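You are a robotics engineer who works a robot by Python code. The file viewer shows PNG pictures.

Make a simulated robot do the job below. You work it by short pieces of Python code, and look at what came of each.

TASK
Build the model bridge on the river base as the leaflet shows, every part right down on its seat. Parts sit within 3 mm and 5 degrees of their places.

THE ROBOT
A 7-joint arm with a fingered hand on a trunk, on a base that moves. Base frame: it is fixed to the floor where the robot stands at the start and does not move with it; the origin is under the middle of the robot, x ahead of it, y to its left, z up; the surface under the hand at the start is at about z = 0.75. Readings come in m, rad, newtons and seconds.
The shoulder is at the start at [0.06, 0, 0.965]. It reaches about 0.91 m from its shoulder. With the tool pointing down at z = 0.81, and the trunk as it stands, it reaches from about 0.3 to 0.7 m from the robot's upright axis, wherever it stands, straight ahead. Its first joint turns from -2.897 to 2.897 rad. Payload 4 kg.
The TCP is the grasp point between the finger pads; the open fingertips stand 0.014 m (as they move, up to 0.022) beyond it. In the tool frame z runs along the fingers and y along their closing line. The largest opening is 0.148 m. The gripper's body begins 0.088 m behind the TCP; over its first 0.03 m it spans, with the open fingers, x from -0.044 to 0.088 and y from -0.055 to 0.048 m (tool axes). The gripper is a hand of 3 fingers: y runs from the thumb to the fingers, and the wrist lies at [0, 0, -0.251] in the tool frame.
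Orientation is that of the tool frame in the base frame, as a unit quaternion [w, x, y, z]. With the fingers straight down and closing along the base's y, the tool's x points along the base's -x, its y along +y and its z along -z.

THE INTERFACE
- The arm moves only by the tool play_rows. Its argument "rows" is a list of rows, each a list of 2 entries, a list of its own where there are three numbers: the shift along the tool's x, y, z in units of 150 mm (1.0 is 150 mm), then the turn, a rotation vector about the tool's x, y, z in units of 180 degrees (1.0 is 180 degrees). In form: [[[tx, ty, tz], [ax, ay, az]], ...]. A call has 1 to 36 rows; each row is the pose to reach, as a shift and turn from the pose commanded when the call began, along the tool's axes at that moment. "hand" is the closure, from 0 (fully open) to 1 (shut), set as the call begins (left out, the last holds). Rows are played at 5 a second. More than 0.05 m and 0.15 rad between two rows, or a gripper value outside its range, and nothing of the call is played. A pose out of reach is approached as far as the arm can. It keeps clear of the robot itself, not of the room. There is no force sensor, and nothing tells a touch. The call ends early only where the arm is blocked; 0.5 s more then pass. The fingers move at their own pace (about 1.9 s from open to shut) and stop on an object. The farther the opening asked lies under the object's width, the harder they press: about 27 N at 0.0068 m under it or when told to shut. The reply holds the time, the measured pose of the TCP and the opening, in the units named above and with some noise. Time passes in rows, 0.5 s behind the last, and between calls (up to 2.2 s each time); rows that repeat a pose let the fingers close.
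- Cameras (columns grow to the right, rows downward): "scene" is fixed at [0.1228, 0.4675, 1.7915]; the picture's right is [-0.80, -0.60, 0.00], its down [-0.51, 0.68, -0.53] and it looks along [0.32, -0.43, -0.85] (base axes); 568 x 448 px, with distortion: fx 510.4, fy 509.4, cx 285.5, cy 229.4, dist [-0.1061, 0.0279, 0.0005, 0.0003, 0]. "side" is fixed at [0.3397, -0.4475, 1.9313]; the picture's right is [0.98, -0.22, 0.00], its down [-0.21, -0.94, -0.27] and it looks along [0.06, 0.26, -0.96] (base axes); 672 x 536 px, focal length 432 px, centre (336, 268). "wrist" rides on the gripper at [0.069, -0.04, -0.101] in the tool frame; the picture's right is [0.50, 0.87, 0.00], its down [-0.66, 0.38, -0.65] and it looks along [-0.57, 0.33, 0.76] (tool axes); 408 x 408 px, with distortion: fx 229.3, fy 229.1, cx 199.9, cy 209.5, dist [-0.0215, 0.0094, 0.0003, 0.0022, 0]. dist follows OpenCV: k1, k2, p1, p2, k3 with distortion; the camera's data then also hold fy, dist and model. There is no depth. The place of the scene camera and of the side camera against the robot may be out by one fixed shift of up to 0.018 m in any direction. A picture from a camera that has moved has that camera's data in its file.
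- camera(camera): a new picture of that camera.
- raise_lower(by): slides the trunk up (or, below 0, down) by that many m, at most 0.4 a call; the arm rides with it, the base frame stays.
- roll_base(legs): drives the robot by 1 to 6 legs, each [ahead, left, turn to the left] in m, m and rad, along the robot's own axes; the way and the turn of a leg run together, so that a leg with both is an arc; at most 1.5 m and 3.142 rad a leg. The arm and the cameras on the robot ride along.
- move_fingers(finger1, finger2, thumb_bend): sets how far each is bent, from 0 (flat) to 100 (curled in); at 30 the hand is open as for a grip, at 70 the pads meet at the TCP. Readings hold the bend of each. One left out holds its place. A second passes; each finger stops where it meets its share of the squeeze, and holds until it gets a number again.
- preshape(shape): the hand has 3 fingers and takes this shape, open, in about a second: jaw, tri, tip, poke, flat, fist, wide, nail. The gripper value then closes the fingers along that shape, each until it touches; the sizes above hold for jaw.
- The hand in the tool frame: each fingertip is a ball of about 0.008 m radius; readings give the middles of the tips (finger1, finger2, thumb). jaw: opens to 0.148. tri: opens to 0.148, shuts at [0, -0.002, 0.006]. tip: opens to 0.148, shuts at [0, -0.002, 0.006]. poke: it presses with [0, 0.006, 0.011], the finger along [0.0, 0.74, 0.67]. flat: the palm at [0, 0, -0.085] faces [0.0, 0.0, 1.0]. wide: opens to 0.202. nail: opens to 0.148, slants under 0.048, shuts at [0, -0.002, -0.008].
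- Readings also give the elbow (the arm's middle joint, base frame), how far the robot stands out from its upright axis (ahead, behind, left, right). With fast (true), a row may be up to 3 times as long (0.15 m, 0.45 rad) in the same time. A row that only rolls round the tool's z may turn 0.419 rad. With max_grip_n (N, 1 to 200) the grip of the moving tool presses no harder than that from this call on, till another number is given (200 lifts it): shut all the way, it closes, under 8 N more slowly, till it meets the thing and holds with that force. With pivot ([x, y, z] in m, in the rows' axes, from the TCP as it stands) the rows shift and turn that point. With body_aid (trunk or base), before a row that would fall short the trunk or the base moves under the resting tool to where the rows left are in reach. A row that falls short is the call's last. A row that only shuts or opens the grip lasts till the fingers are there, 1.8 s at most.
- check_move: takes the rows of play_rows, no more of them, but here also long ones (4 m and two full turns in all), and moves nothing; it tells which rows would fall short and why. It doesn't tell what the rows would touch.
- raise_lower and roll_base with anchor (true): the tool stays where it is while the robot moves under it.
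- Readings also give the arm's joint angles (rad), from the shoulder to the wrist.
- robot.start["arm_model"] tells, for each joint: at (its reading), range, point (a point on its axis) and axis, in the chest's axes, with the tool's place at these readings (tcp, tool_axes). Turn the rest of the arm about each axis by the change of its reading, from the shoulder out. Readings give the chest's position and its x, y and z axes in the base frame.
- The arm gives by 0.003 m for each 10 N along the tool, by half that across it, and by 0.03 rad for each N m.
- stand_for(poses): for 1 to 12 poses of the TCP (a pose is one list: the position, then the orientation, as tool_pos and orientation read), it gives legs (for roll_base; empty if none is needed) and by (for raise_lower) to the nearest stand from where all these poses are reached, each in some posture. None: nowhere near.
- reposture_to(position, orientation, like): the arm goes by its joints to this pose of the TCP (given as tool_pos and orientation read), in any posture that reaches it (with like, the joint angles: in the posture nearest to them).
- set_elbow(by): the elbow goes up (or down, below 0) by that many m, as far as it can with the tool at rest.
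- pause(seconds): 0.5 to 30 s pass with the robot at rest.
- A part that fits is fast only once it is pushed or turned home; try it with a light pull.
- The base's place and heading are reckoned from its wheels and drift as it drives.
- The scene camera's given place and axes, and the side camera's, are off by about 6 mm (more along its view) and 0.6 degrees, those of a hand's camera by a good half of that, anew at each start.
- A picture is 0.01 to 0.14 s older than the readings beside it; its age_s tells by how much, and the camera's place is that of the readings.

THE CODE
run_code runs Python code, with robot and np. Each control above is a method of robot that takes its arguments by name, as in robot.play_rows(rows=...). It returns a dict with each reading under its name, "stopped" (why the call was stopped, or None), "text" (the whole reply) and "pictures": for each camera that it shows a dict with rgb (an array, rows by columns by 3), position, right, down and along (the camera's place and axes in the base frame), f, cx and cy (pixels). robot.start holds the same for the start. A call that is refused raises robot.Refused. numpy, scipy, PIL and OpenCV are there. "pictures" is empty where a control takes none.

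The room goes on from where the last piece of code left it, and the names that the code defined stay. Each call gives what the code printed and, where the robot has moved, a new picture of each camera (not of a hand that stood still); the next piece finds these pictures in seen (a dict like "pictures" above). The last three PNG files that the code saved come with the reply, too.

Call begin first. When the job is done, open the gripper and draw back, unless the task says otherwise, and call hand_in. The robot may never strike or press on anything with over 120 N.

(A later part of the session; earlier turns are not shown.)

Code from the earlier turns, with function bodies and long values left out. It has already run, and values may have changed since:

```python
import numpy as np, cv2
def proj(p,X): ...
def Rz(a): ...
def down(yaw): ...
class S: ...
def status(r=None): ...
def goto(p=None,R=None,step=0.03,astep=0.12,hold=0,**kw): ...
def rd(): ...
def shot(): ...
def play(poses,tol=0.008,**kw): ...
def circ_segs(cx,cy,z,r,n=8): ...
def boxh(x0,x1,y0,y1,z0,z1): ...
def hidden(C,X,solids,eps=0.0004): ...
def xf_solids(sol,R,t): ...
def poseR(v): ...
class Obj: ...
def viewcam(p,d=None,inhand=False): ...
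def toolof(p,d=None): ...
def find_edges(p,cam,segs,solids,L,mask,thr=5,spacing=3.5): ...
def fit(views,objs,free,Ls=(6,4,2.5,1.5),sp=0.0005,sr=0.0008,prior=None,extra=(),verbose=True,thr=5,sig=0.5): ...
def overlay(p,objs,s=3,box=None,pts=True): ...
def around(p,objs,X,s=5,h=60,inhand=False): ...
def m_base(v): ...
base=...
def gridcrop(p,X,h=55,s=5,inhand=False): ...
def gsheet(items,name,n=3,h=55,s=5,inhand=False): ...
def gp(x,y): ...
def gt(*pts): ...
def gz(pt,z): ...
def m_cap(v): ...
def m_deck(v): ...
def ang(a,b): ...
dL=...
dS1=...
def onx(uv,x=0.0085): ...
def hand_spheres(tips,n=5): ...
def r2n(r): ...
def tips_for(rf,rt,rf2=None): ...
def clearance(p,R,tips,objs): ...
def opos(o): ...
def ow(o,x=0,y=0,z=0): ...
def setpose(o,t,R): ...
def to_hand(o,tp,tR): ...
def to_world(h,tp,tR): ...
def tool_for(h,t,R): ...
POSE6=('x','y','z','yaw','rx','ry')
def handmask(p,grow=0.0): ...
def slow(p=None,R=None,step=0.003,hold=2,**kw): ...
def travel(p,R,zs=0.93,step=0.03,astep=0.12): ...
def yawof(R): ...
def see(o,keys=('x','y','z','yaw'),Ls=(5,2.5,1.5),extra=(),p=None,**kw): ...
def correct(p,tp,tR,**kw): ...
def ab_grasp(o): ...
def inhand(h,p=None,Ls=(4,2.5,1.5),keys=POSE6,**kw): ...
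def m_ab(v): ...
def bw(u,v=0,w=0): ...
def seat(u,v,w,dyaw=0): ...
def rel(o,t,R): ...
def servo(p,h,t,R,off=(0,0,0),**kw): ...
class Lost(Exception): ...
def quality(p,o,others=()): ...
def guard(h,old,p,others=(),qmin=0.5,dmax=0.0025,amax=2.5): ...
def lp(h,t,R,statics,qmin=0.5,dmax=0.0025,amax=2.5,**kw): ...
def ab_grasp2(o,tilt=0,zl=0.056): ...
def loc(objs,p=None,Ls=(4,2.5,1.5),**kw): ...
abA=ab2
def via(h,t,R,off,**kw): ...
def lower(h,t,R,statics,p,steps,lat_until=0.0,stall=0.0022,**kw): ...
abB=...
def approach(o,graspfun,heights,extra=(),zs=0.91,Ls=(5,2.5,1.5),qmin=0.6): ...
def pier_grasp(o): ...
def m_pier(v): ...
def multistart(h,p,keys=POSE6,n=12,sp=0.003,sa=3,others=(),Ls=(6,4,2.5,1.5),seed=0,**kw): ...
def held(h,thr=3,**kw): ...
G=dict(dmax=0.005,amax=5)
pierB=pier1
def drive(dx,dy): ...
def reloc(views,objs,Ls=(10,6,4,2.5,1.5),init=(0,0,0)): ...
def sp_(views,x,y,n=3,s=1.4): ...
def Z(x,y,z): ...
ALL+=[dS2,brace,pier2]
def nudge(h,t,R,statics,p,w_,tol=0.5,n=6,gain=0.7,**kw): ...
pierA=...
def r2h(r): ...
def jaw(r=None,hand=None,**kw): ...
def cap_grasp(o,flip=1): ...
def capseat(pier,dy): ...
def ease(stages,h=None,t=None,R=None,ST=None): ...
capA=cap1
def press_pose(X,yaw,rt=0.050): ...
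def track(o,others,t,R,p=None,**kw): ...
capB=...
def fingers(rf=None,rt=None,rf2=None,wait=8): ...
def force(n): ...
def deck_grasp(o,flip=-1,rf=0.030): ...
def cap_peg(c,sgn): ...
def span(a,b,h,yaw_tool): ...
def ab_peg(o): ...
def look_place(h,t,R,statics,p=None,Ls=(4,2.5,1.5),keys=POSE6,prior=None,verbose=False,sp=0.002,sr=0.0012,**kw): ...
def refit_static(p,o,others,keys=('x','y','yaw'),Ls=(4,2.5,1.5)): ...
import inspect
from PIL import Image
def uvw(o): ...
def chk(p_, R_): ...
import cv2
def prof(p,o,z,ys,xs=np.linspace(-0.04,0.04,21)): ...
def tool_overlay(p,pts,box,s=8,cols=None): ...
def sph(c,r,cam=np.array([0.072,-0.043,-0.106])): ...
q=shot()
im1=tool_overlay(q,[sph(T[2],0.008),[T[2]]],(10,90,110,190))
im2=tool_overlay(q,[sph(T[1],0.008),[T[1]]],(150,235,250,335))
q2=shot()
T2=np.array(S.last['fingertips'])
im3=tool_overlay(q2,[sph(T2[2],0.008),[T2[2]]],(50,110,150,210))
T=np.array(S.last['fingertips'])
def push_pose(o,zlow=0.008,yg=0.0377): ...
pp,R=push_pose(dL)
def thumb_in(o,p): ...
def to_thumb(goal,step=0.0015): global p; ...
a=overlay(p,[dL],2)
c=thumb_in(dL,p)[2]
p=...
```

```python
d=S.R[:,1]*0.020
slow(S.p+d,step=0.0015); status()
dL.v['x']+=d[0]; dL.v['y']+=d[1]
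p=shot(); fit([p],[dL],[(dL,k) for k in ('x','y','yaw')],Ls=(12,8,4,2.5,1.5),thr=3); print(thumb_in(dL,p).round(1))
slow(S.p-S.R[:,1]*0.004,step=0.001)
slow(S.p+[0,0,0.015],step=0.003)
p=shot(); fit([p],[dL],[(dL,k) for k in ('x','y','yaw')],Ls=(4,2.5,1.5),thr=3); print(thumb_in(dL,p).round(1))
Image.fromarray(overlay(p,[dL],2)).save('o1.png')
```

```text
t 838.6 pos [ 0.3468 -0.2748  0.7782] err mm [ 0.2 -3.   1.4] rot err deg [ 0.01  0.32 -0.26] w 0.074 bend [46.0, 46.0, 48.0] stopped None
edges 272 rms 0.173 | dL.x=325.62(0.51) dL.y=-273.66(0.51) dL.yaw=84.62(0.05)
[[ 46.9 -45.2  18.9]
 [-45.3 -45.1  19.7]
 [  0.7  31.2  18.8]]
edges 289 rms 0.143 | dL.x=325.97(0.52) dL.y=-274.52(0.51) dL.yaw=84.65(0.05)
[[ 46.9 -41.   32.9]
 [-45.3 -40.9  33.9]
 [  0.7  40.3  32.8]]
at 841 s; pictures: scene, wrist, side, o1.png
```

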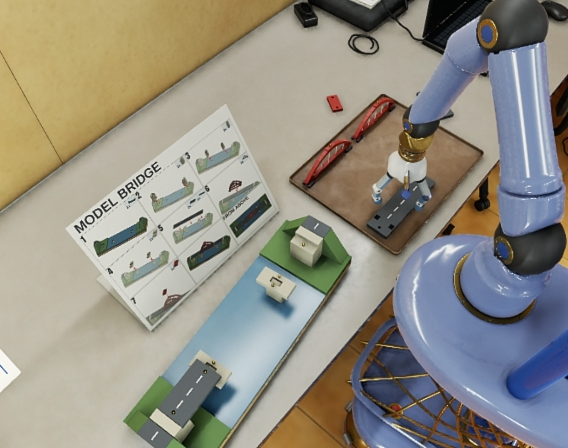

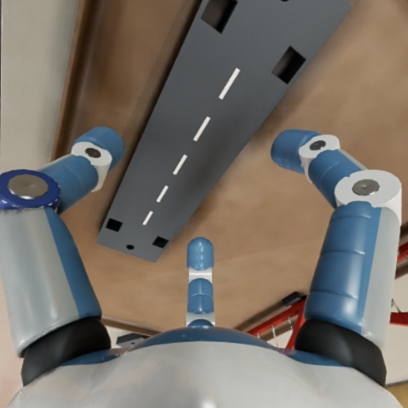

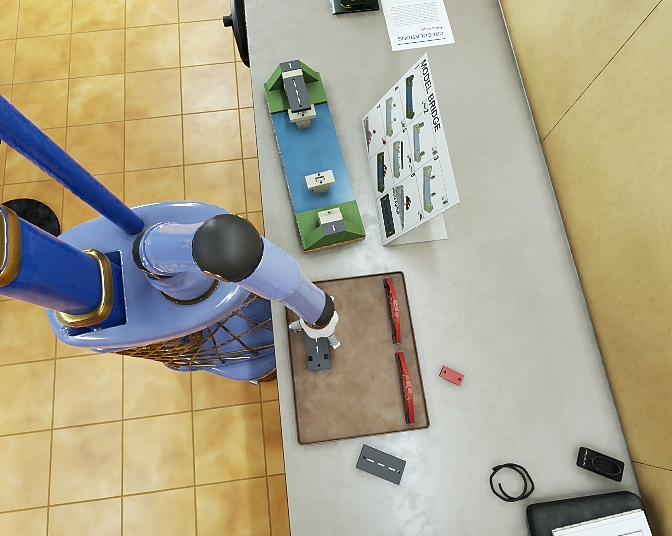

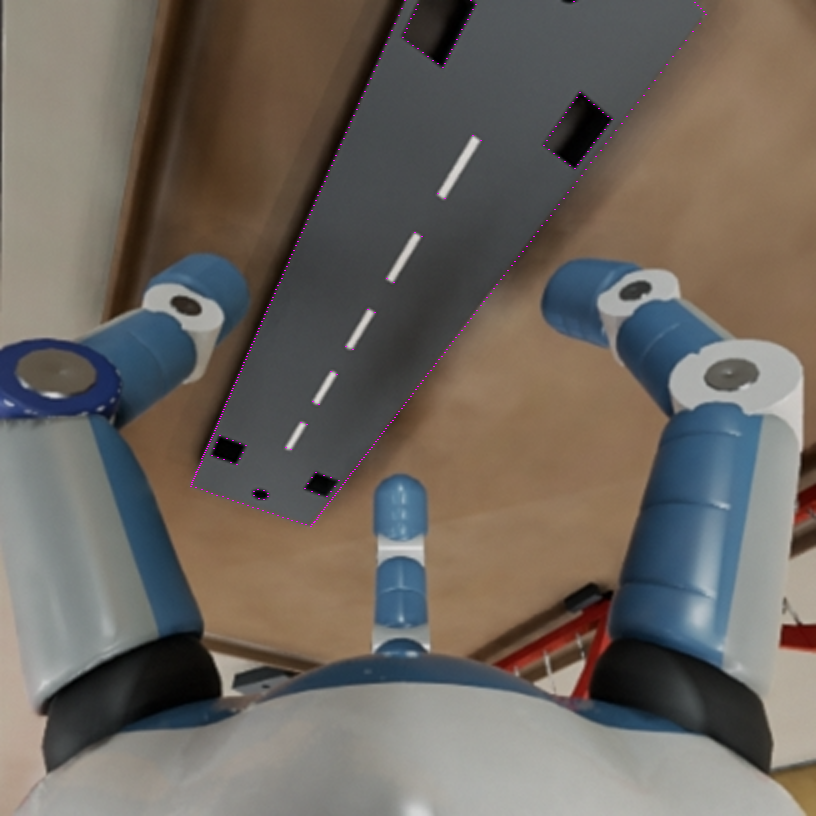

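```python
fingers(0.046,0.058); robot.pause(seconds=1.0); rd(); T=np.array(S.last['fingertips']); print((T*1000).round(1))
def to_tips(o,x,yf,z,step=0.0015):
    """move so the mean of the two finger tips is at (x,yf,z) mm in o's frame"""
    global p
    cur=thumb_in(o,p); c=np.array([cur[:2,0].mean(),cur[:2,1].mean(),cur[:,2].mean()])
    slow(S.p+Rz(o.v['yaw'])@(np.array([x,yf,z])-c)/1000,step=step)
    p=shot(); fit([p],[o],[],sp=0.002,sr=0.0008,Ls=(4,2.5,1.5),thr=3,verbose=False); print(thumb_in(o,p).round(1).tolist(), (p['d'][:3]*1000).round(1)); status()
goto(S.p,down(dL.v['yaw']+180),hold=1)
p=shot(); fit([p],[dL],[],sp=0.002,sr=0.0008,Ls=(4,2.5,1.5),thr=3,verbose=False)
to_tips(dL,11,-39,26,0.002)
to_tips(dL,11,-38.5,17)
to_tips(dL,11,-38,10.6,0.001)
Image.fromarray(overlay(p,[dL],2)).save('o1.png')
```

```text
fingers r mm [47.6 47.9 57.9] z [5.9 5.7 5.3] bend [49.0, 49.0, 44.0] waited 1
[[ 40.9  24.4   5.9]
 [-41.7  23.5   5.7]
 [ -0.1 -57.9   5.3]]
[[53.7, -39.2, 25.3], [-28.9, -38.0, 25.7], [12.9, 43.3, 26.2]] [ 0.8 -0.5  0.7]
t 846.7 pos [ 0.3429 -0.2614  0.7842] err mm [ 0.5 -1.4 -0.2] rot err deg [-0.16  0.01 -0.08] w 0.0762 bend [49.0, 49.0, 44.0] stopped None
[[51.7, -39.4, 17.0], [-30.9, -38.2, 17.4], [11.0, 43.0, 17.8]] [-0.5 -0.7  0.9]
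t 848.4 pos [ 0.3422 -0.2634  0.7762] err mm [-0.  -2.   0.5] rot err deg [-0.16  0.01 -0.08] w 0.0762 bend [49.0, 49.0, 44.0] stopped None
[[52.3, -36.7, 10.1], [-28.8, -37.7, 9.9], [11.6, 44.0, 10.9]] [-1.4 -0.9 -1.2]
t 850.7 pos [ 0.3418 -0.2624  0.7695] err mm [ 0.3 -1.6  0.6] rot err deg [-0.08 -0.08 -0.08] w 0.0758 bend [49.0, 49.0, 44.0] stopped None
at 851 s; pictures: scene, wrist, side, o1.png
```

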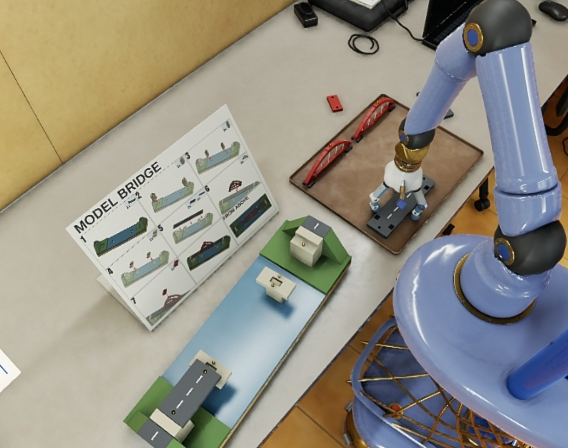

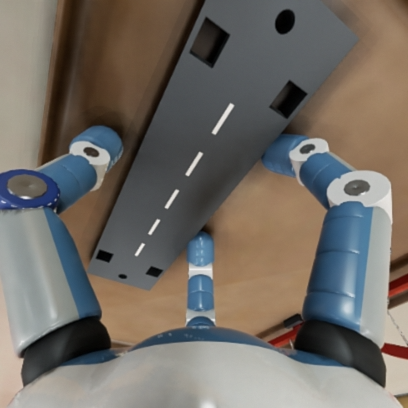

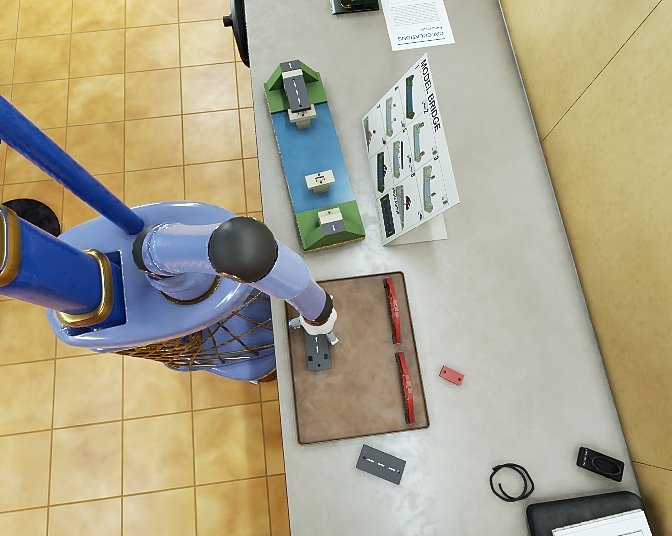

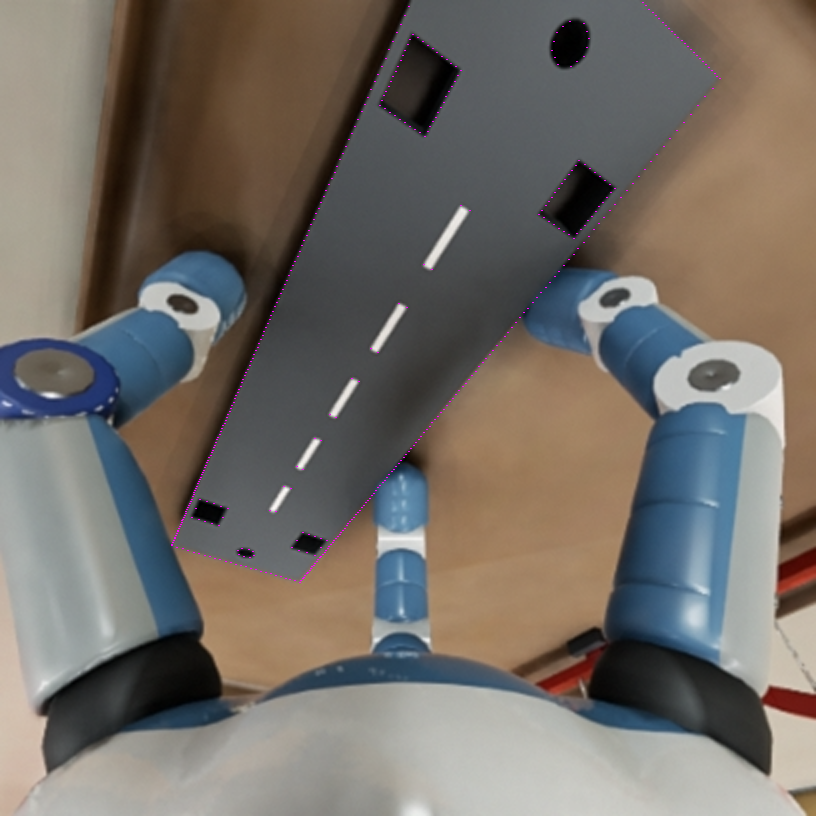

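```python
def deck_in_hand(o):
    global p
    p=shot(); fit([p],[o],[(o,k) for k in ('x','y','yaw')],Ls=(12,8,4,2.5,1.5),thr=3,verbose=False)
    tp,tR=toolof(p,p['d']); r=tR.T@(opos(o)-tp)*1000
    print('deck in tool',r.round(1),'yaw',round(o.v['yaw'],2),'tips',(np.array(S.last['fingertips'])*1000).round(1).tolist(),S.last['bend'])
deck_in_hand(dL)
force(10); fingers(None,0.030); robot.pause(seconds=1.0); rd()
deck_in_hand(dL)
force(2); robot.pause(seconds=1.5); rd()
deck_in_hand(dL)
fingers(0.064,None); robot.pause(seconds=1.0); rd()
deck_in_hand(dL)
```

```text
deck in tool [-11.7 -13.9  16.3] yaw 84.66 tips [[40.7, 22.7, 6.0], [-40.4, 23.8, 6.3], [-0.1, -57.9, 5.3]] [49.0, 49.0, 44.0]
fingers r mm [46.4 48.8 46.5] z [6.3 5.9 7. ] bend [49.0, 49.0, 50.0] waited 2
deck in tool [-12.4 -12.1  15.9] yaw 83.57 tips [[39.7, 24.1, 6.3], [-42.8, 23.5, 5.9], [0.3, -46.5, 7.0]] [49.0, 49.0, 50.0]
deck in tool [-12.3 -12.1  16.1] yaw 83.69 tips [[39.7, 24.1, 6.3], [-41.1, 24.6, 5.5], [0.3, -46.5, 7.0]] [49.0, 48.0, 51.0]
fingers r mm [60.9 64.5 47.6] z [5.3 6.3 6.4] bend [42.0, 40.0, 44.0] waited 5
deck in tool [-11.9 -10.6  16.1] yaw 84.23 tips [[52.3, 31.2, 5.3], [-56.0, 32.0, 6.3], [-0.3, -47.6, 6.4]] [42.0, 40.0, 44.0]
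at 863 s; pictures: scene, wrist, side
```

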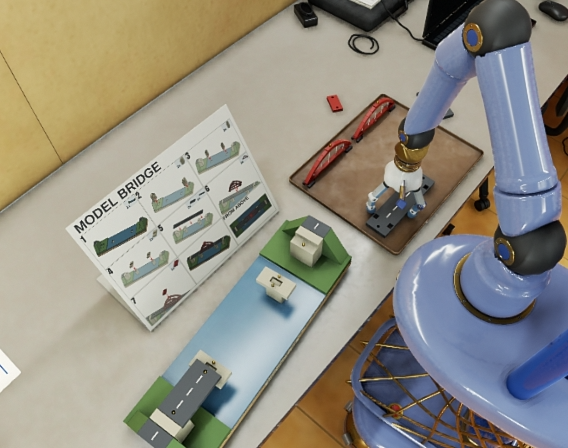

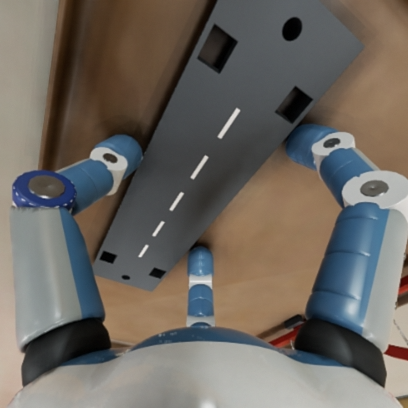

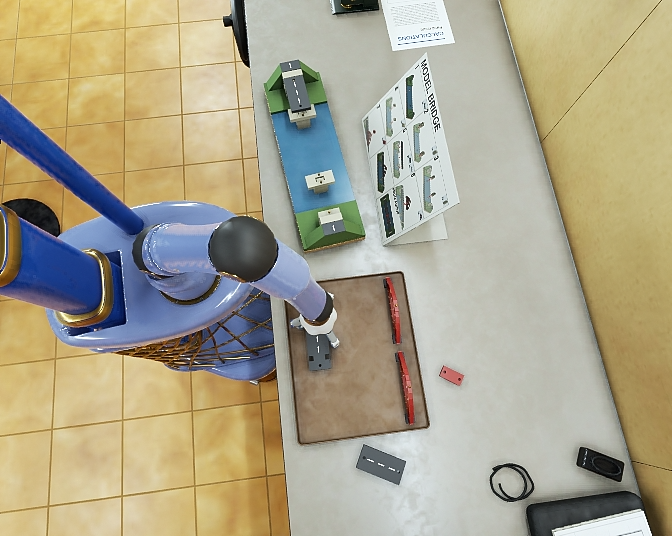

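```python
force(10)
slow(S.p+[0,0,0.003],step=0.001)
fingers(0.064,0.056)
p=shot(); fit([p],[dL],[(dL,k) for k in ('x','y','yaw')],Ls=(6,4,2.5,1.5),thr=3,verbose=False)
slow(S.p+S.R[:,1]*0.004,step=0.001)
fingers(0.046,0.056); robot.pause(seconds=1.0); rd()
goto(S.p,down(dL.v['yaw']+180),hold=1)
p=shot(); fit([p],[dL],[(dL,k) for k in ('x','y','yaw')],Ls=(6,4,2.5,1.5),thr=3,verbose=False); print(thumb_in(dL,p).round(1).tolist())
to_tips(dL,11,-37.3,10.6,0.001)
fingers(None,0.028); robot.pause(seconds=1.0); rd()
deck_in_hand(dL)
tp,tR=toolof(p,p['d'])
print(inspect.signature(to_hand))
```

```text
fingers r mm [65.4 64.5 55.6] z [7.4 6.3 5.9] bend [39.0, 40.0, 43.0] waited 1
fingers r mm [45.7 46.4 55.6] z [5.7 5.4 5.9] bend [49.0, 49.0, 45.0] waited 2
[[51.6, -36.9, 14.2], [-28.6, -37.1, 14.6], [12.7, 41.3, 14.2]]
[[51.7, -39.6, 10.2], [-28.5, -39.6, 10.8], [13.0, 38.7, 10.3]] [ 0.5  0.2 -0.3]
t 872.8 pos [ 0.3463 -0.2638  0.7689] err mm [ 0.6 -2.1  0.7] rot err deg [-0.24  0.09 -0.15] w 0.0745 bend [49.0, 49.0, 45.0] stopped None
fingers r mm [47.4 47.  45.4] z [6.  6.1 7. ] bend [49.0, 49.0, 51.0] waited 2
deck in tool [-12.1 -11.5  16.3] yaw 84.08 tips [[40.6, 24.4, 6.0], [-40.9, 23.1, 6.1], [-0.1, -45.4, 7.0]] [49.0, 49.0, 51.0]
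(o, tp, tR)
at 876 s; pictures: scene, wrist, side
```

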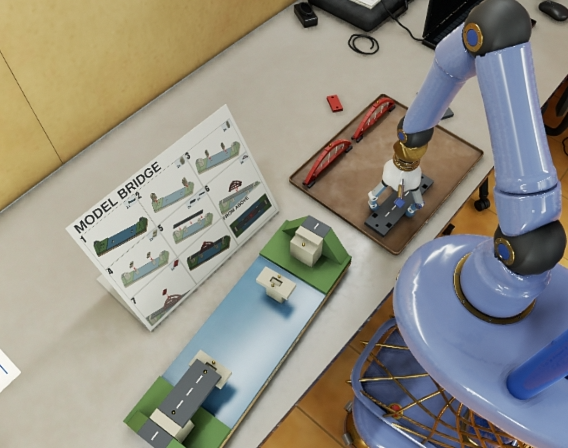

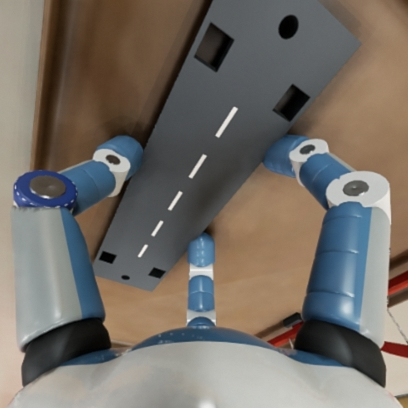

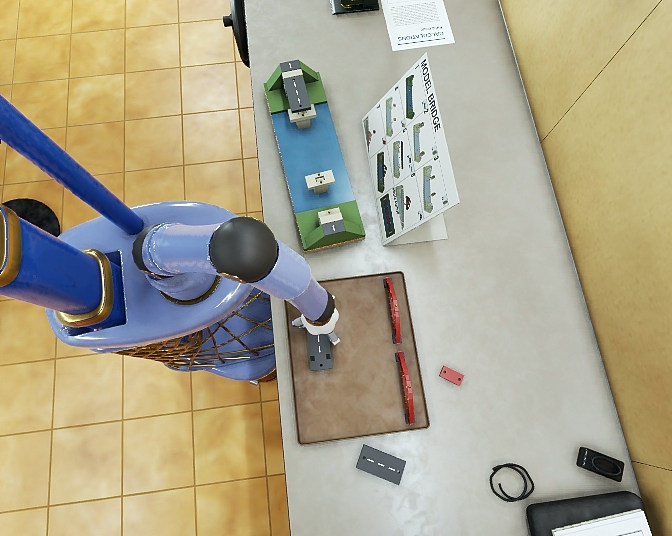

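```python
h=to_hand(dL,tp,tR); h.v['bottom']=1; print(h.v)
slow(S.p+[0,0,0.006],step=0.001); robot.pause(seconds=1.0); rd()
def hs(): print('inhand',(opos(h)*1000).round(1),np.round([h.v[k] for k in('yaw','rx','ry')],2),'q',round(quality(p,h,[]),2),(np.array(S.last['fingertips'])*1000).round(1).tolist())
p=inhand(h,thr=3,Ls=(6,4,2.5,1.5),verbose=False); hs()
P0=S.p.copy()
path_=[(P0+d,S.R) for d in ([0.004,0,0.003],[-0.004,0,0],[0,0.004,0.003],[0,-0.004,0],[0,0,0.004],[0,0,0],[0,0,0])]
play(path_); robot.pause(seconds=2.0); rd()
p=inhand(h,thr=3,verbose=False); hs()
Image.fromarray(overlay(p,[h],3)).save('o1.png')
```

```text
{'x': np.float64(0.01212178562425325), 'y': np.float64(-0.011482388087298642), 'z': np.float64(-0.016344329700545394), 'yaw': np.float64(-179.84530252581771), 'l': 0.21713729199146975, 'w': 0.058, 'h': 0.012, 'hx': 0.09774439980867022, 'hr': 0.003307161297053551, 'sx': 0.07779937888434674, 'sy': 0.020921807799555405, 'sl': 0.012805129674053718, 'sw': 0.010794690337279816, 'nd': 5, 'dp': 0.028, 'rx': np.float64(-0.06224955794060788), 'ry': np.float64(0.0698578522908871), 'bottom': 1}
inhand [ 12.1 -11.7 -16.6] [-179.53   -0.68    0.53] q 0.93 [[40.5, 22.8, 7.2], [-39.9, 23.5, 6.4], [-0.1, -45.4, 7.0]]
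inhand [ 12.1 -11.8 -16.6] [-179.55   -0.66    0.53] q 0.93 [[40.5, 22.8, 7.2], [-39.9, 23.5, 6.4], [-0.1, -45.4, 7.0]]
at 884 s; pictures: scene, wrist, side, o1.png
```

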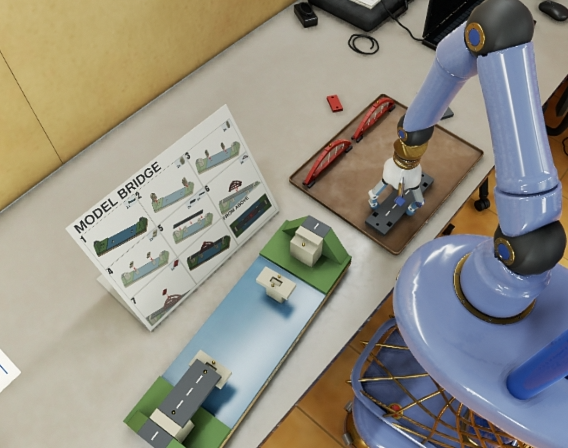

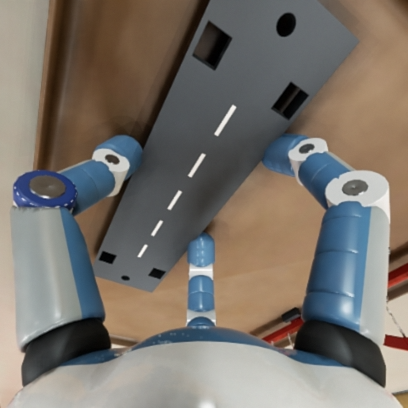

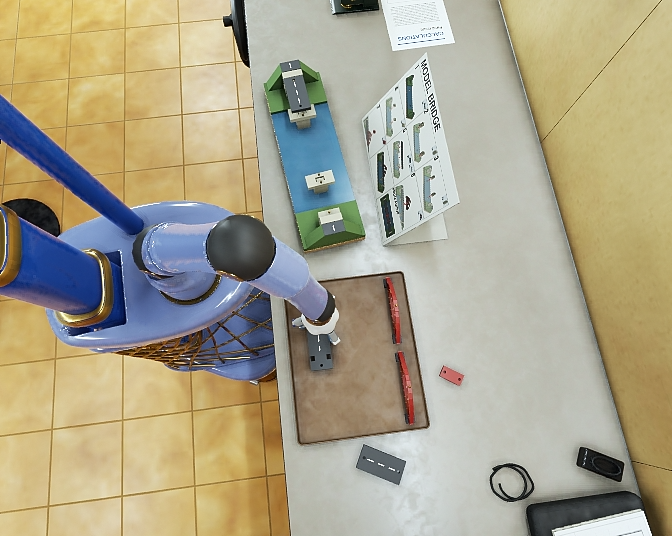

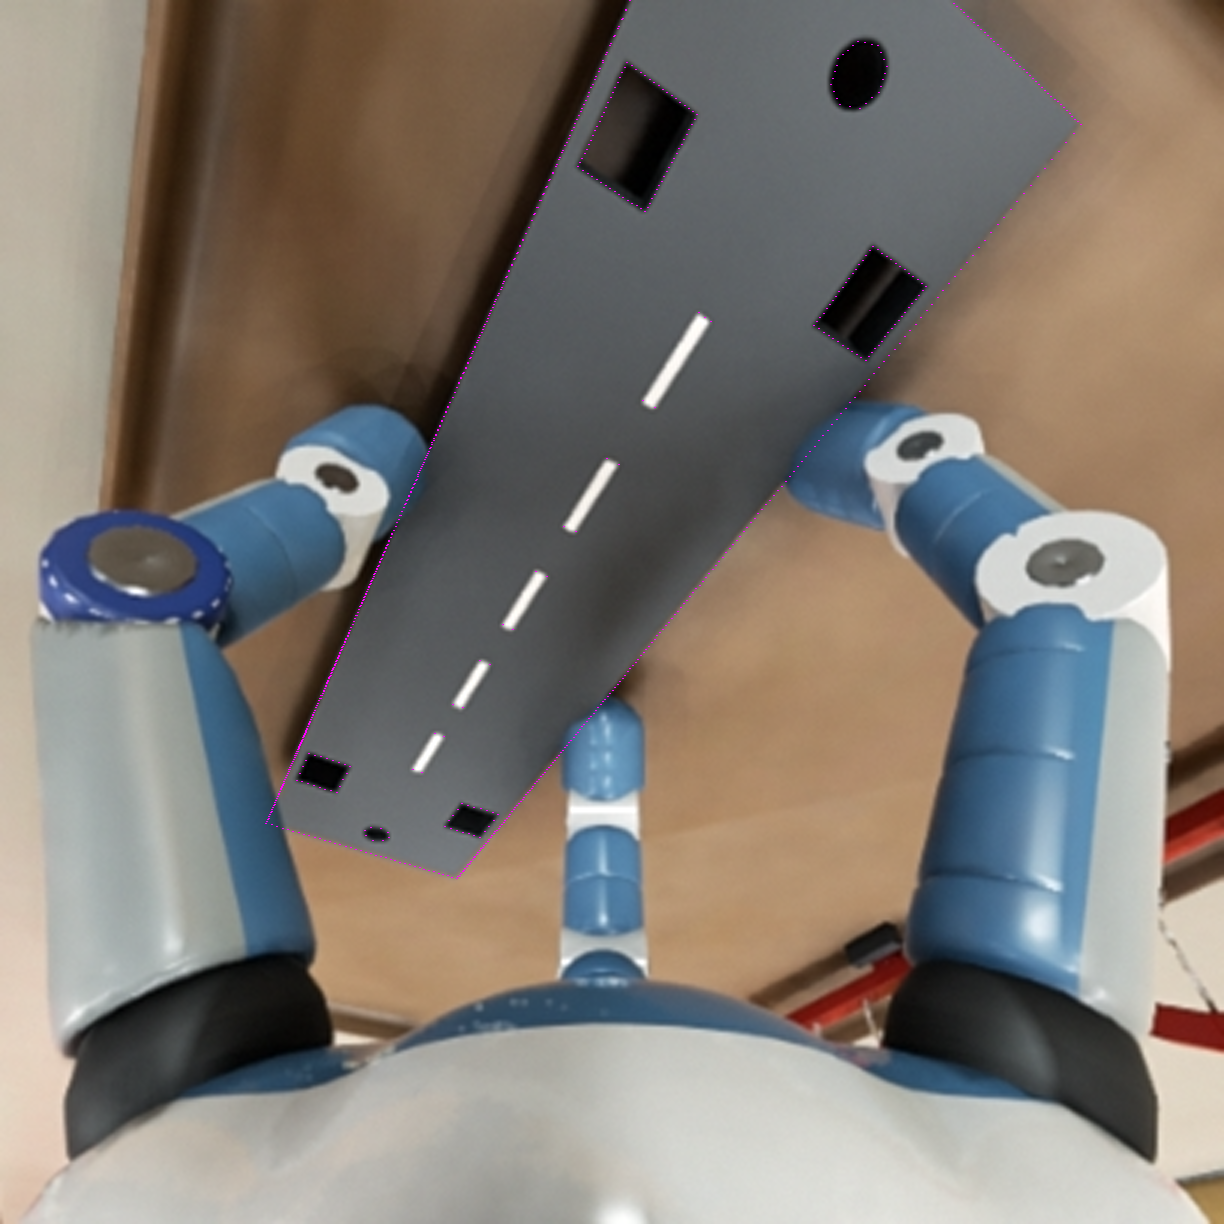

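```python
if dL in ALL: ALL.remove(dL)
goto(S.p+[0,0,0.03],S.R,step=0.004,hold=0)
goto(np.r_[S.p[:2],0.915],S.R,step=0.010,hold=2)
p=held(h,**G); hs()
a_,b_=cap_peg(capA,1),cap_peg(capB,-1)
print([(Rz(base.v['yaw']).T@(x-opos(base))*1000).round(1) for x in (cap_peg(capA,1),cap_peg(capA,-1),cap_peg(capB,1),cap_peg(capB,-1))])
tL,RL=span(a_,b_,h,-88)
tp,tR=tool_for(h,tL+[0,0,0.05],RL); print(tp,yawof(tR))
assert abs(np.linalg.norm(a_-b_)-0.1955)<0.003
goto(tp,tR,step=0.012,astep=0.03,hold=2)
p=held(h,**G); hs()
ST=[capB,capA,dS1,base,pierB,pierA,abB,abA]
via(h,tL,RL,(0,0,0.03),step=0.004)
p=lp(h,tL,RL,ST,thr=3)
Image.fromarray(overlay(p,[h]+ST,3)).save('o1.png')
```

```text
edges 343 rms 0.205 | dLH.x=12.08(0.03) dLH.y=-11.72(0.04) dLH.z=-16.77(0.08) dLH.yaw=-179.47(0.03) dLH.rx=-0.41(0.21) dLH.ry=0.48(0.06)
  fit quality 0.92 shift 0.2 mm 0.3 deg
inhand [ 12.1 -11.7 -16.8] [-179.47   -0.41    0.48] q 0.92 [[40.5, 22.8, 7.2], [-39.9, 23.5, 6.4], [-0.1, -45.4, 7.0]]
[array([-98. ,   0.8,  97.5]), array([-122.4,    0. ,   97.3]), array([122. ,   0.7,  97.5]), array([97.6,  0.8, 97.5])]
peg distance 0.19557730816344784 u,v [array([-98. ,   0.8,  97.5]), array([97.6,  0.8, 97.5])]
[0.4323 0.2353 0.9143] -88.73991567783551
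edges 351 rms 0.267 | dLH.x=11.99(0.03) dLH.y=-11.75(0.04) dLH.z=-16.93(0.08) dLH.yaw=-179.56(0.03) dLH.rx=-0.33(0.21) dLH.ry=0.57(0.06)
  fit quality 0.83 shift 0.2 mm 0.2 deg
inhand [ 12.  -11.8 -16.9] [-179.56   -0.33    0.57] q 0.83 [[40.5, 22.8, 7.2], [-39.8, 24.2, 4.5], [-0.1, -45.4, 7.0]]
part-seat u,v,w mm [-4.37 -0.01 29.02] rot [-0.31 -0.02 -0.07] | inhand [ 12.  -11.7 -16.9] [-179.51   -0.58    0.58] | d [ 1.9 -1.1 -0.7] [-0.01  0.14 -0.01] cmd-true [-0.1  4.4  1. ] q [1.0, 1.0, 1.0]
  fit quality 0.89 shift 0.1 mm 0.3 deg
at 900 s; pictures: scene, wrist, side, o1.png
```

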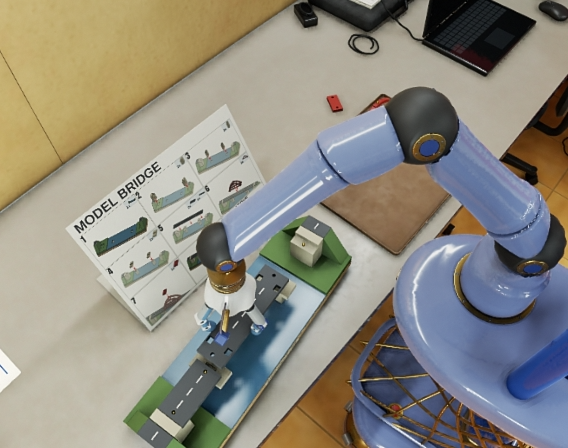

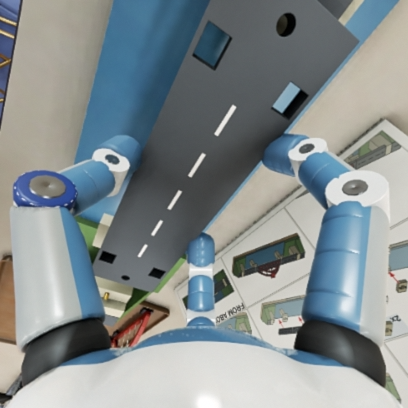

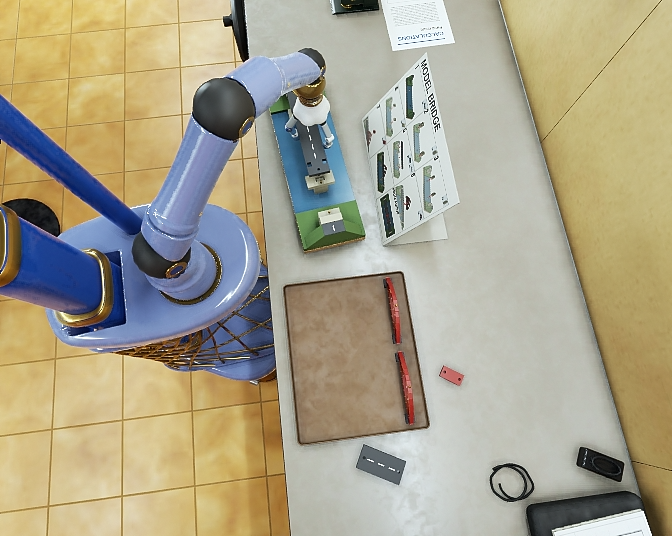

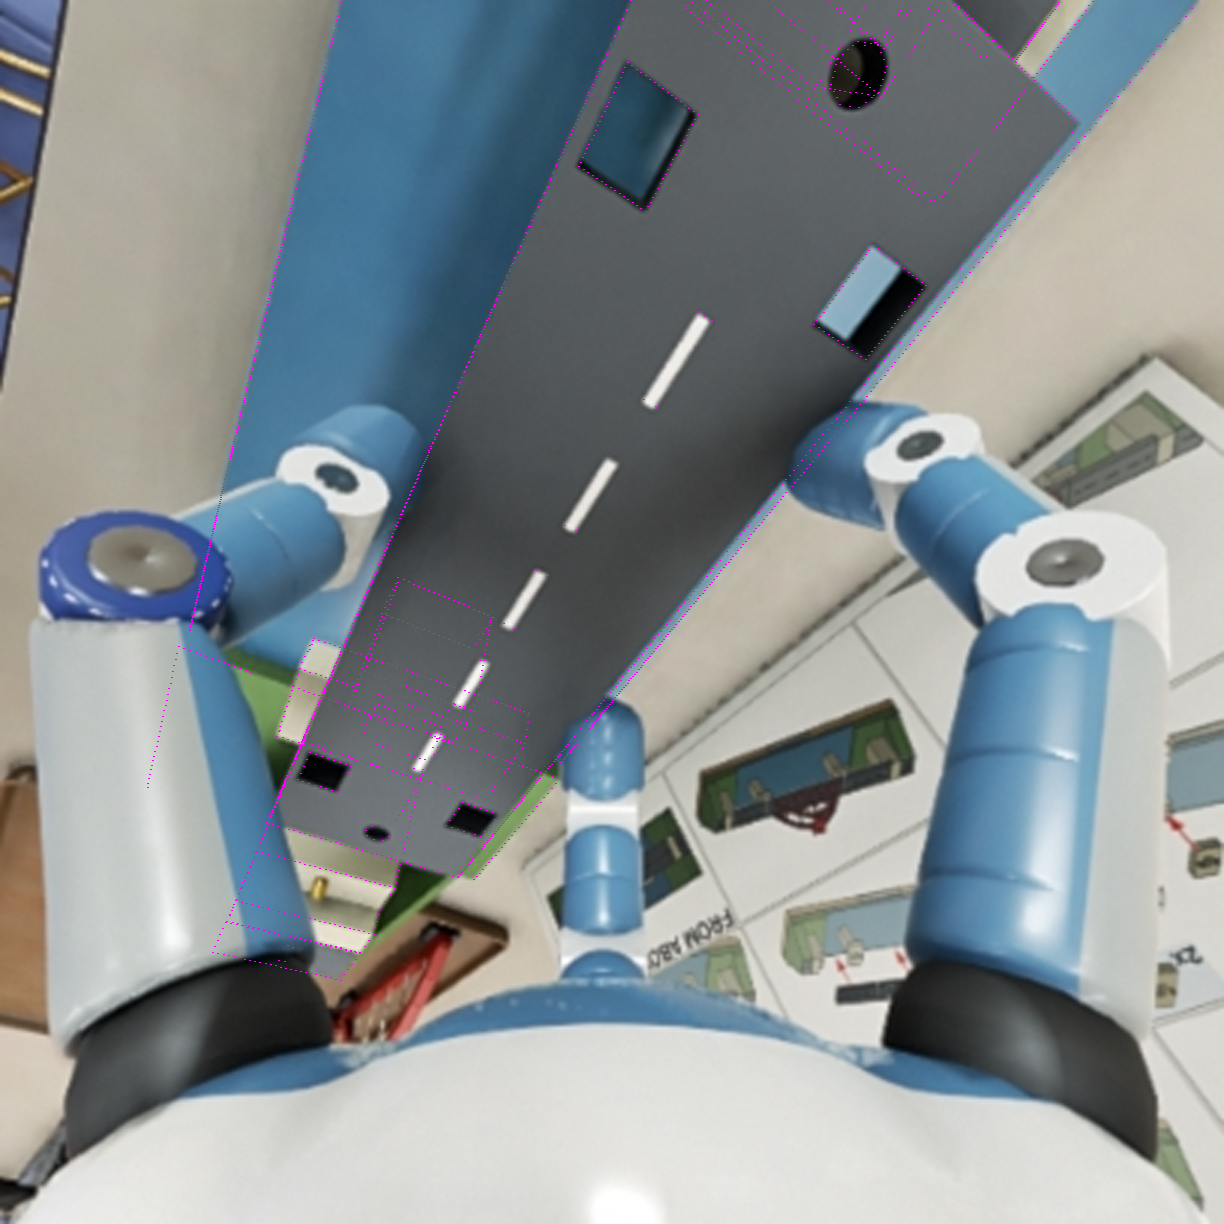

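```python
fit([p],[h]+ST,[(h,k) for k in list(POSE6)+['hx','hr','l','sx','sy','sl','sw']],Ls=(2.5,1.5),sp=0.002,sr=0.0012,thr=3)
p=lp(h,tL,RL,ST,thr=3)
servo(p,h,tL,RL,off=(0,0,0.018))
p=lp(h,tL,RL,ST,thr=3)
p,ok=nudge(h,tL,RL,ST,p,0.015,tol=0.4,thr=3); print(ok)
Image.fromarray(overlay(p,[h]+ST,3)).save('o1.png')
```

```text
edges 564 rms 0.134 | dLH.x=12.67(0.14) dLH.y=-11.58(0.04) dLH.z=-17.40(0.12) dLH.yaw=-179.51(0.02) dLH.rx=-0.72(0.19) dLH.ry=0.42(0.08) dLH.hx=98.43(0.16) dLH.hr=3.67(0.05) dLH.l=218.66(0.31) dLH.sx=78.41(0.15) dLH.sy=21.09(0.05) dLH.sl=13.16(0.08) dLH.sw=11.22(0.08)
part-seat u,v,w mm [-5.02 -0.07 28.54] rot [-0.46 -0.17 -0.07] | inhand [ 12.7 -11.6 -17.4] [-179.51   -0.73    0.42] | d [ 1.9 -1.1 -0.7] [-0.01  0.14 -0.01] cmd-true [-0.1  4.4  1. ] q [1.0, 1.0, 1.0]
  fit quality 0.97 shift 0.0 mm 0.0 deg
correct mm [ -0.1   5.1 -10.7] deg [-0.19  0.45  0.07]
part-seat u,v,w mm [ 0.59 -0.97 18.59] rot [-0.03  0.14 -0.11] | inhand [ 12.7 -11.6 -17.4] [-179.51   -0.7     0.4 ] | d [ 1.5 -0.7  0.1] [-0.03  0.13  0.02] cmd-true [-1.   3.7  0.4] q [1.0, 1.0, 1.0]
  fit quality 0.98 shift 0.0 mm 0.0 deg
part-seat u,v,w mm [ 0.25 -0.37 16.39] rot [-0.05  0.07 -0.08] | inhand [ 12.6 -11.6 -17.4] [-179.51   -0.7     0.4 ] | d [ 0.8 -0.4  1.5] [-0.03  0.14 -0.01] cmd-true [-1.1  3.7  0.1] q [1.0, 1.0, 1.0]
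  fit quality 0.99 shift 0.0 mm 0.0 deg
part-seat u,v,w mm [-0.09  0.28 15.8 ] rot [-0.04  0.09 -0.1 ] | inhand [ 12.6 -11.6 -17.4] [-179.51   -0.7     0.4 ] | d [ 0.9 -0.6  0.9] [-0.05  0.08 -0.  ] cmd-true [-0.7  3.9 -0.3] q [1.0, 1.0, 1.0]
  fit quality 0.99 shift 0.0 mm 0.0 deg
True
at 903 s; pictures: scene, wrist, side, o1.png
```

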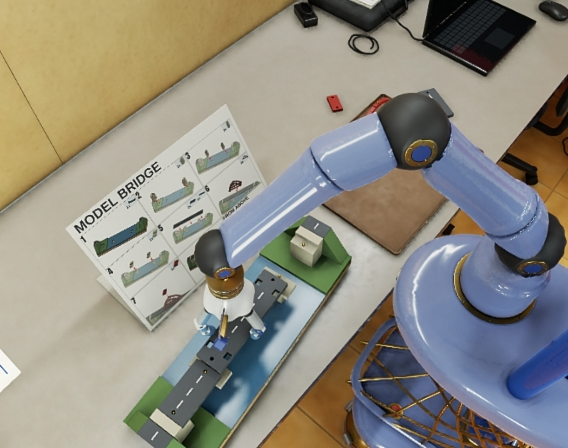

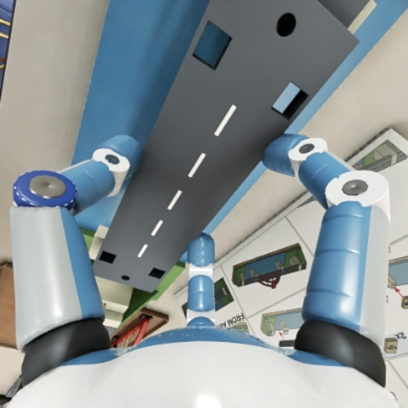

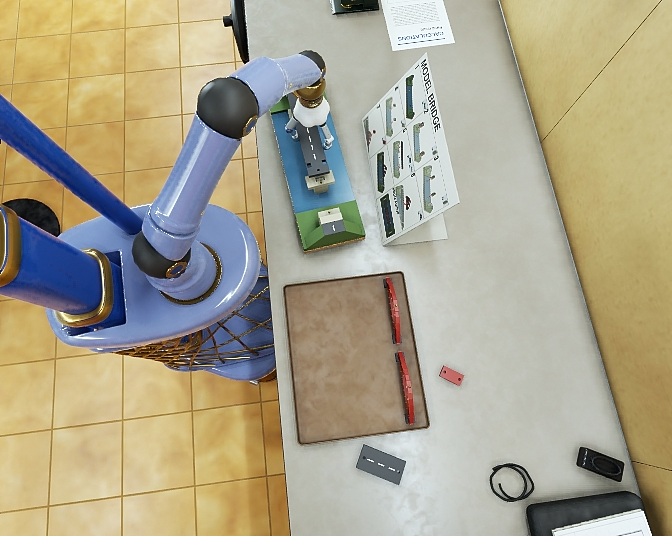

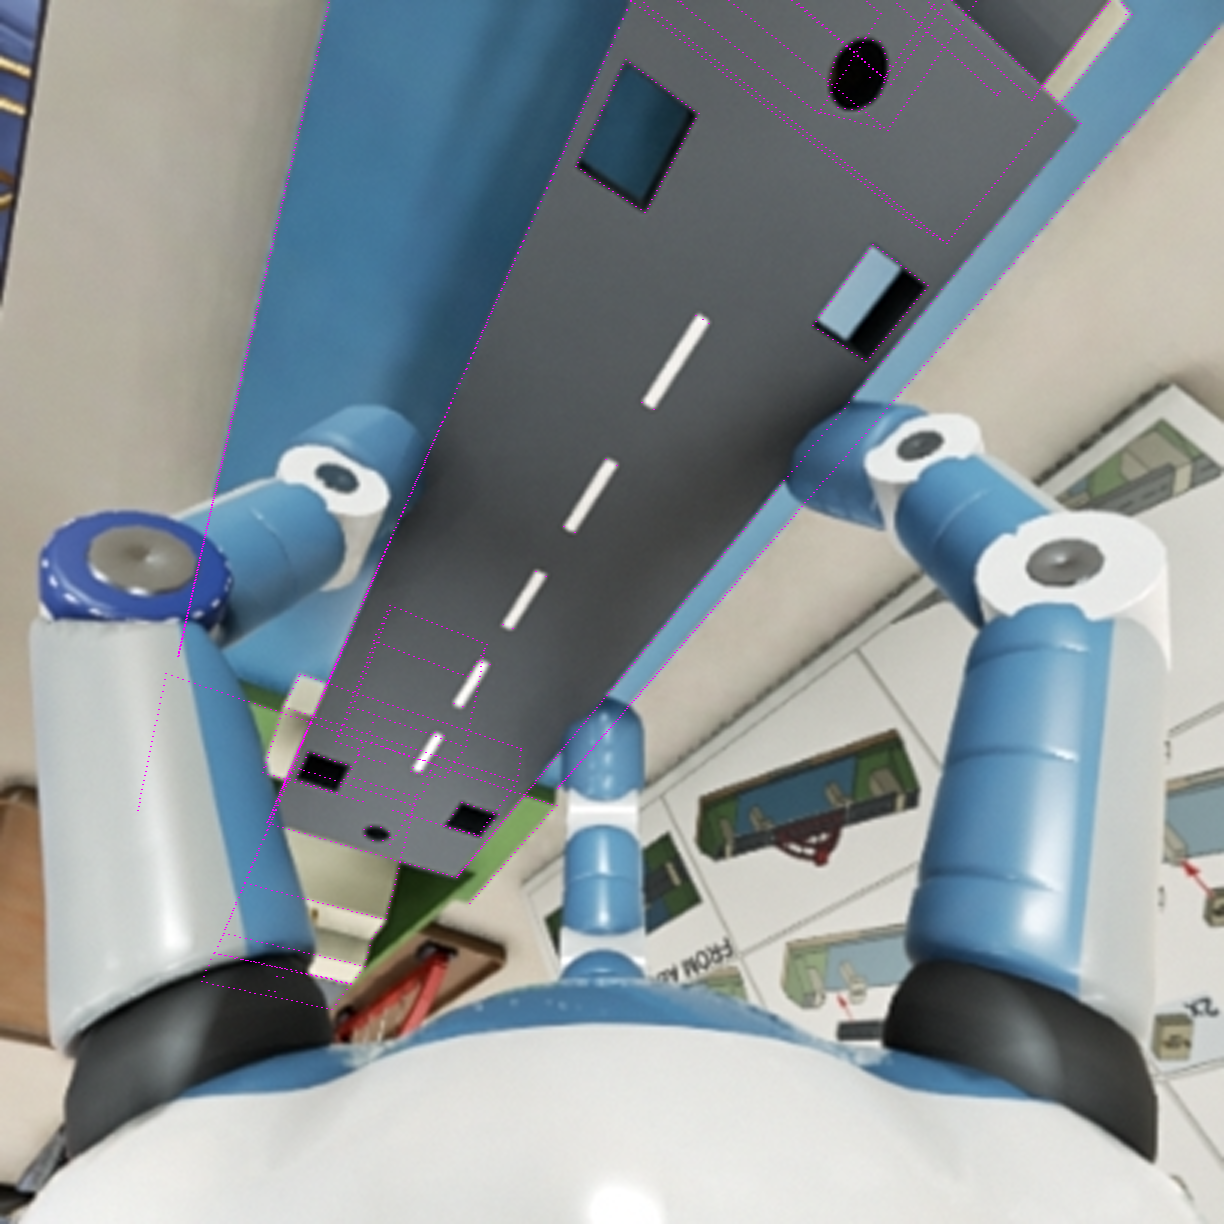

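```python
tL2=tL+Rz(base.v['yaw'])@np.array([-0.0005,0,0])
p=lp(h,tL2,RL,ST,thr=3)
p,ok=lower(h,tL2,RL,ST,p,[0.0135,0.0115],lat_until=0.0085,stall=0.002,thr=3)
p,ok=nudge(h,tL2,RL,ST,p,0.0105,tol=0.45,gain=0.6,thr=3); print(ok)
if ok: p,ok=lower(h,tL2,RL,ST,p,[0.009,0.0075,0.006,0.0045],lat_until=0.02,stall=0.0018,thr=3); print(ok)
Image.fromarray(overlay(p,[h]+ST,3)).save('o1.png')
```

```text
part-seat u,v,w mm [ 0.37  0.27 15.79] rot [-0.04  0.09 -0.1 ] | inhand [ 12.6 -11.6 -17.4] [-179.51   -0.71    0.4 ] | d [ 0.9 -0.6  0.9] [-0.05  0.08 -0.  ] cmd-true [-0.7  3.9 -0.3] q [1.0, 1.0, 1.0]
  fit quality 0.99 shift 0.0 mm 0.0 deg
part-seat u,v,w mm [ 0.18  0.48 13.16] rot [-0.11  0.08 -0.11] | inhand [ 12.6 -11.6 -17.4] [-179.51   -0.72    0.4 ] | d [ 1.  -1.4  0.4] [-0.04  0.18  0.02] cmd-true [-0.3  3.8  0.1] q [1.0, 1.0, 1.0]
  fit quality 0.98 shift 0.0 mm 0.0 deg
part-seat u,v,w mm [ 0.39 -1.27 10.61] rot [-0.02  0.17 -0.13] | inhand [ 12.6 -11.6 -17.4] [-179.51   -0.69    0.38] | d [ 0.6 -0.7  0.7] [-0.    0.11  0.04] cmd-true [-1.7  3.4  0.6] q [1.0, 0.88, 1.0]
  fit quality 0.98 shift 0.0 mm 0.0 deg
part-seat u,v,w mm [-0.35 -0.69 11.  ] rot [-0.06  0.1  -0.1 ] | inhand [ 12.7 -11.6 -17.4] [-179.51   -0.74    0.4 ] | d [ 2.3 -0.3  1. ] [-0.    0.08 -0.03] cmd-true [-1.9  4.   0.2] q [1.0, 1.0, 1.0]
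  fit quality 0.98 shift 0.0 mm 0.1 deg
part-seat u,v,w mm [ 0.54  0.82 10.68] rot [-0.06  0.08 -0.09] | inhand [ 12.6 -11.6 -17.4] [-179.51   -0.69    0.38] | d [ 2.  -1.7 -0.8] [ 0.02  0.21 -0.07] cmd-true [-0.8  3.3  0.2] q [0.92, 1.0, 1.0]
  fit quality 0.98 shift 0.0 mm 0.0 deg
part-seat u,v,w mm [-0.22  0.03 10.27] rot [-0.07  0.06 -0.1 ] | inhand [ 12.6 -11.6 -17.4] [-179.51   -0.71    0.38] | d [ 0.8 -1.1 -0.6] [-0.03  0.14  0.06] cmd-true [-1.1  3.7  0.5] q [1.0, 1.0, 1.0]
  fit quality 0.98 shift 0.0 mm 0.0 deg
True
part-seat u,v,w mm [0.03 0.3  9.32] rot [-0.08  0.08 -0.09] | inhand [ 12.7 -11.6 -17.4] [-179.52   -0.73    0.4 ] | d [ 0.2 -1.  -0.2] [-0.04  0.15 -0.03] cmd-true [-0.8  3.5  0.1] q [1.0, 1.0, 1.0]
  fit quality 0.99 shift 0.0 mm 0.0 deg
part-seat u,v,w mm [0.4  0.11 7.64] rot [-0.03  0.1  -0.09] | inhand [ 12.7 -11.6 -17.4] [-179.52   -0.74    0.4 ] | d [ 1.6 -0.3 -0. ] [-0.05  0.03 -0.02] cmd-true [-1.   3.1  0.3] q [1.0, 1.0, 1.0]
  fit quality 0.99 shift 0.0 mm 0.0 deg
part-seat u,v,w mm [ 0.61 -0.65  6.43] rot [-0.05  0.09 -0.1 ] | inhand [ 12.6 -11.6 -17.4] [-179.51   -0.7     0.38] | d [ 1.4 -0.5  0.8] [-0.11  0.07 -0.01] cmd-true [-1.8  2.9  0.1] q [1.0, 0.88, 0.9]
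  fit quality 0.97 shift 0.0 mm 0.0 deg
part-seat u,v,w mm [ 0.78 -0.42  5.54] rot [-0.02 -0.04 -0.02] | inhand [ 12.6 -11.6 -17.4] [-179.45   -0.65    0.28] | d [ 0.9 -1.8  1.5] [-0.09  0.13 -0.02] cmd-true [-1.5  2.8 -0.6] q [0.92, 0.8, 0.93]
  fit quality 0.98 shift 0.0 mm 0.1 deg
True
at 911 s; pictures: scene, wrist, side, o1.png
```

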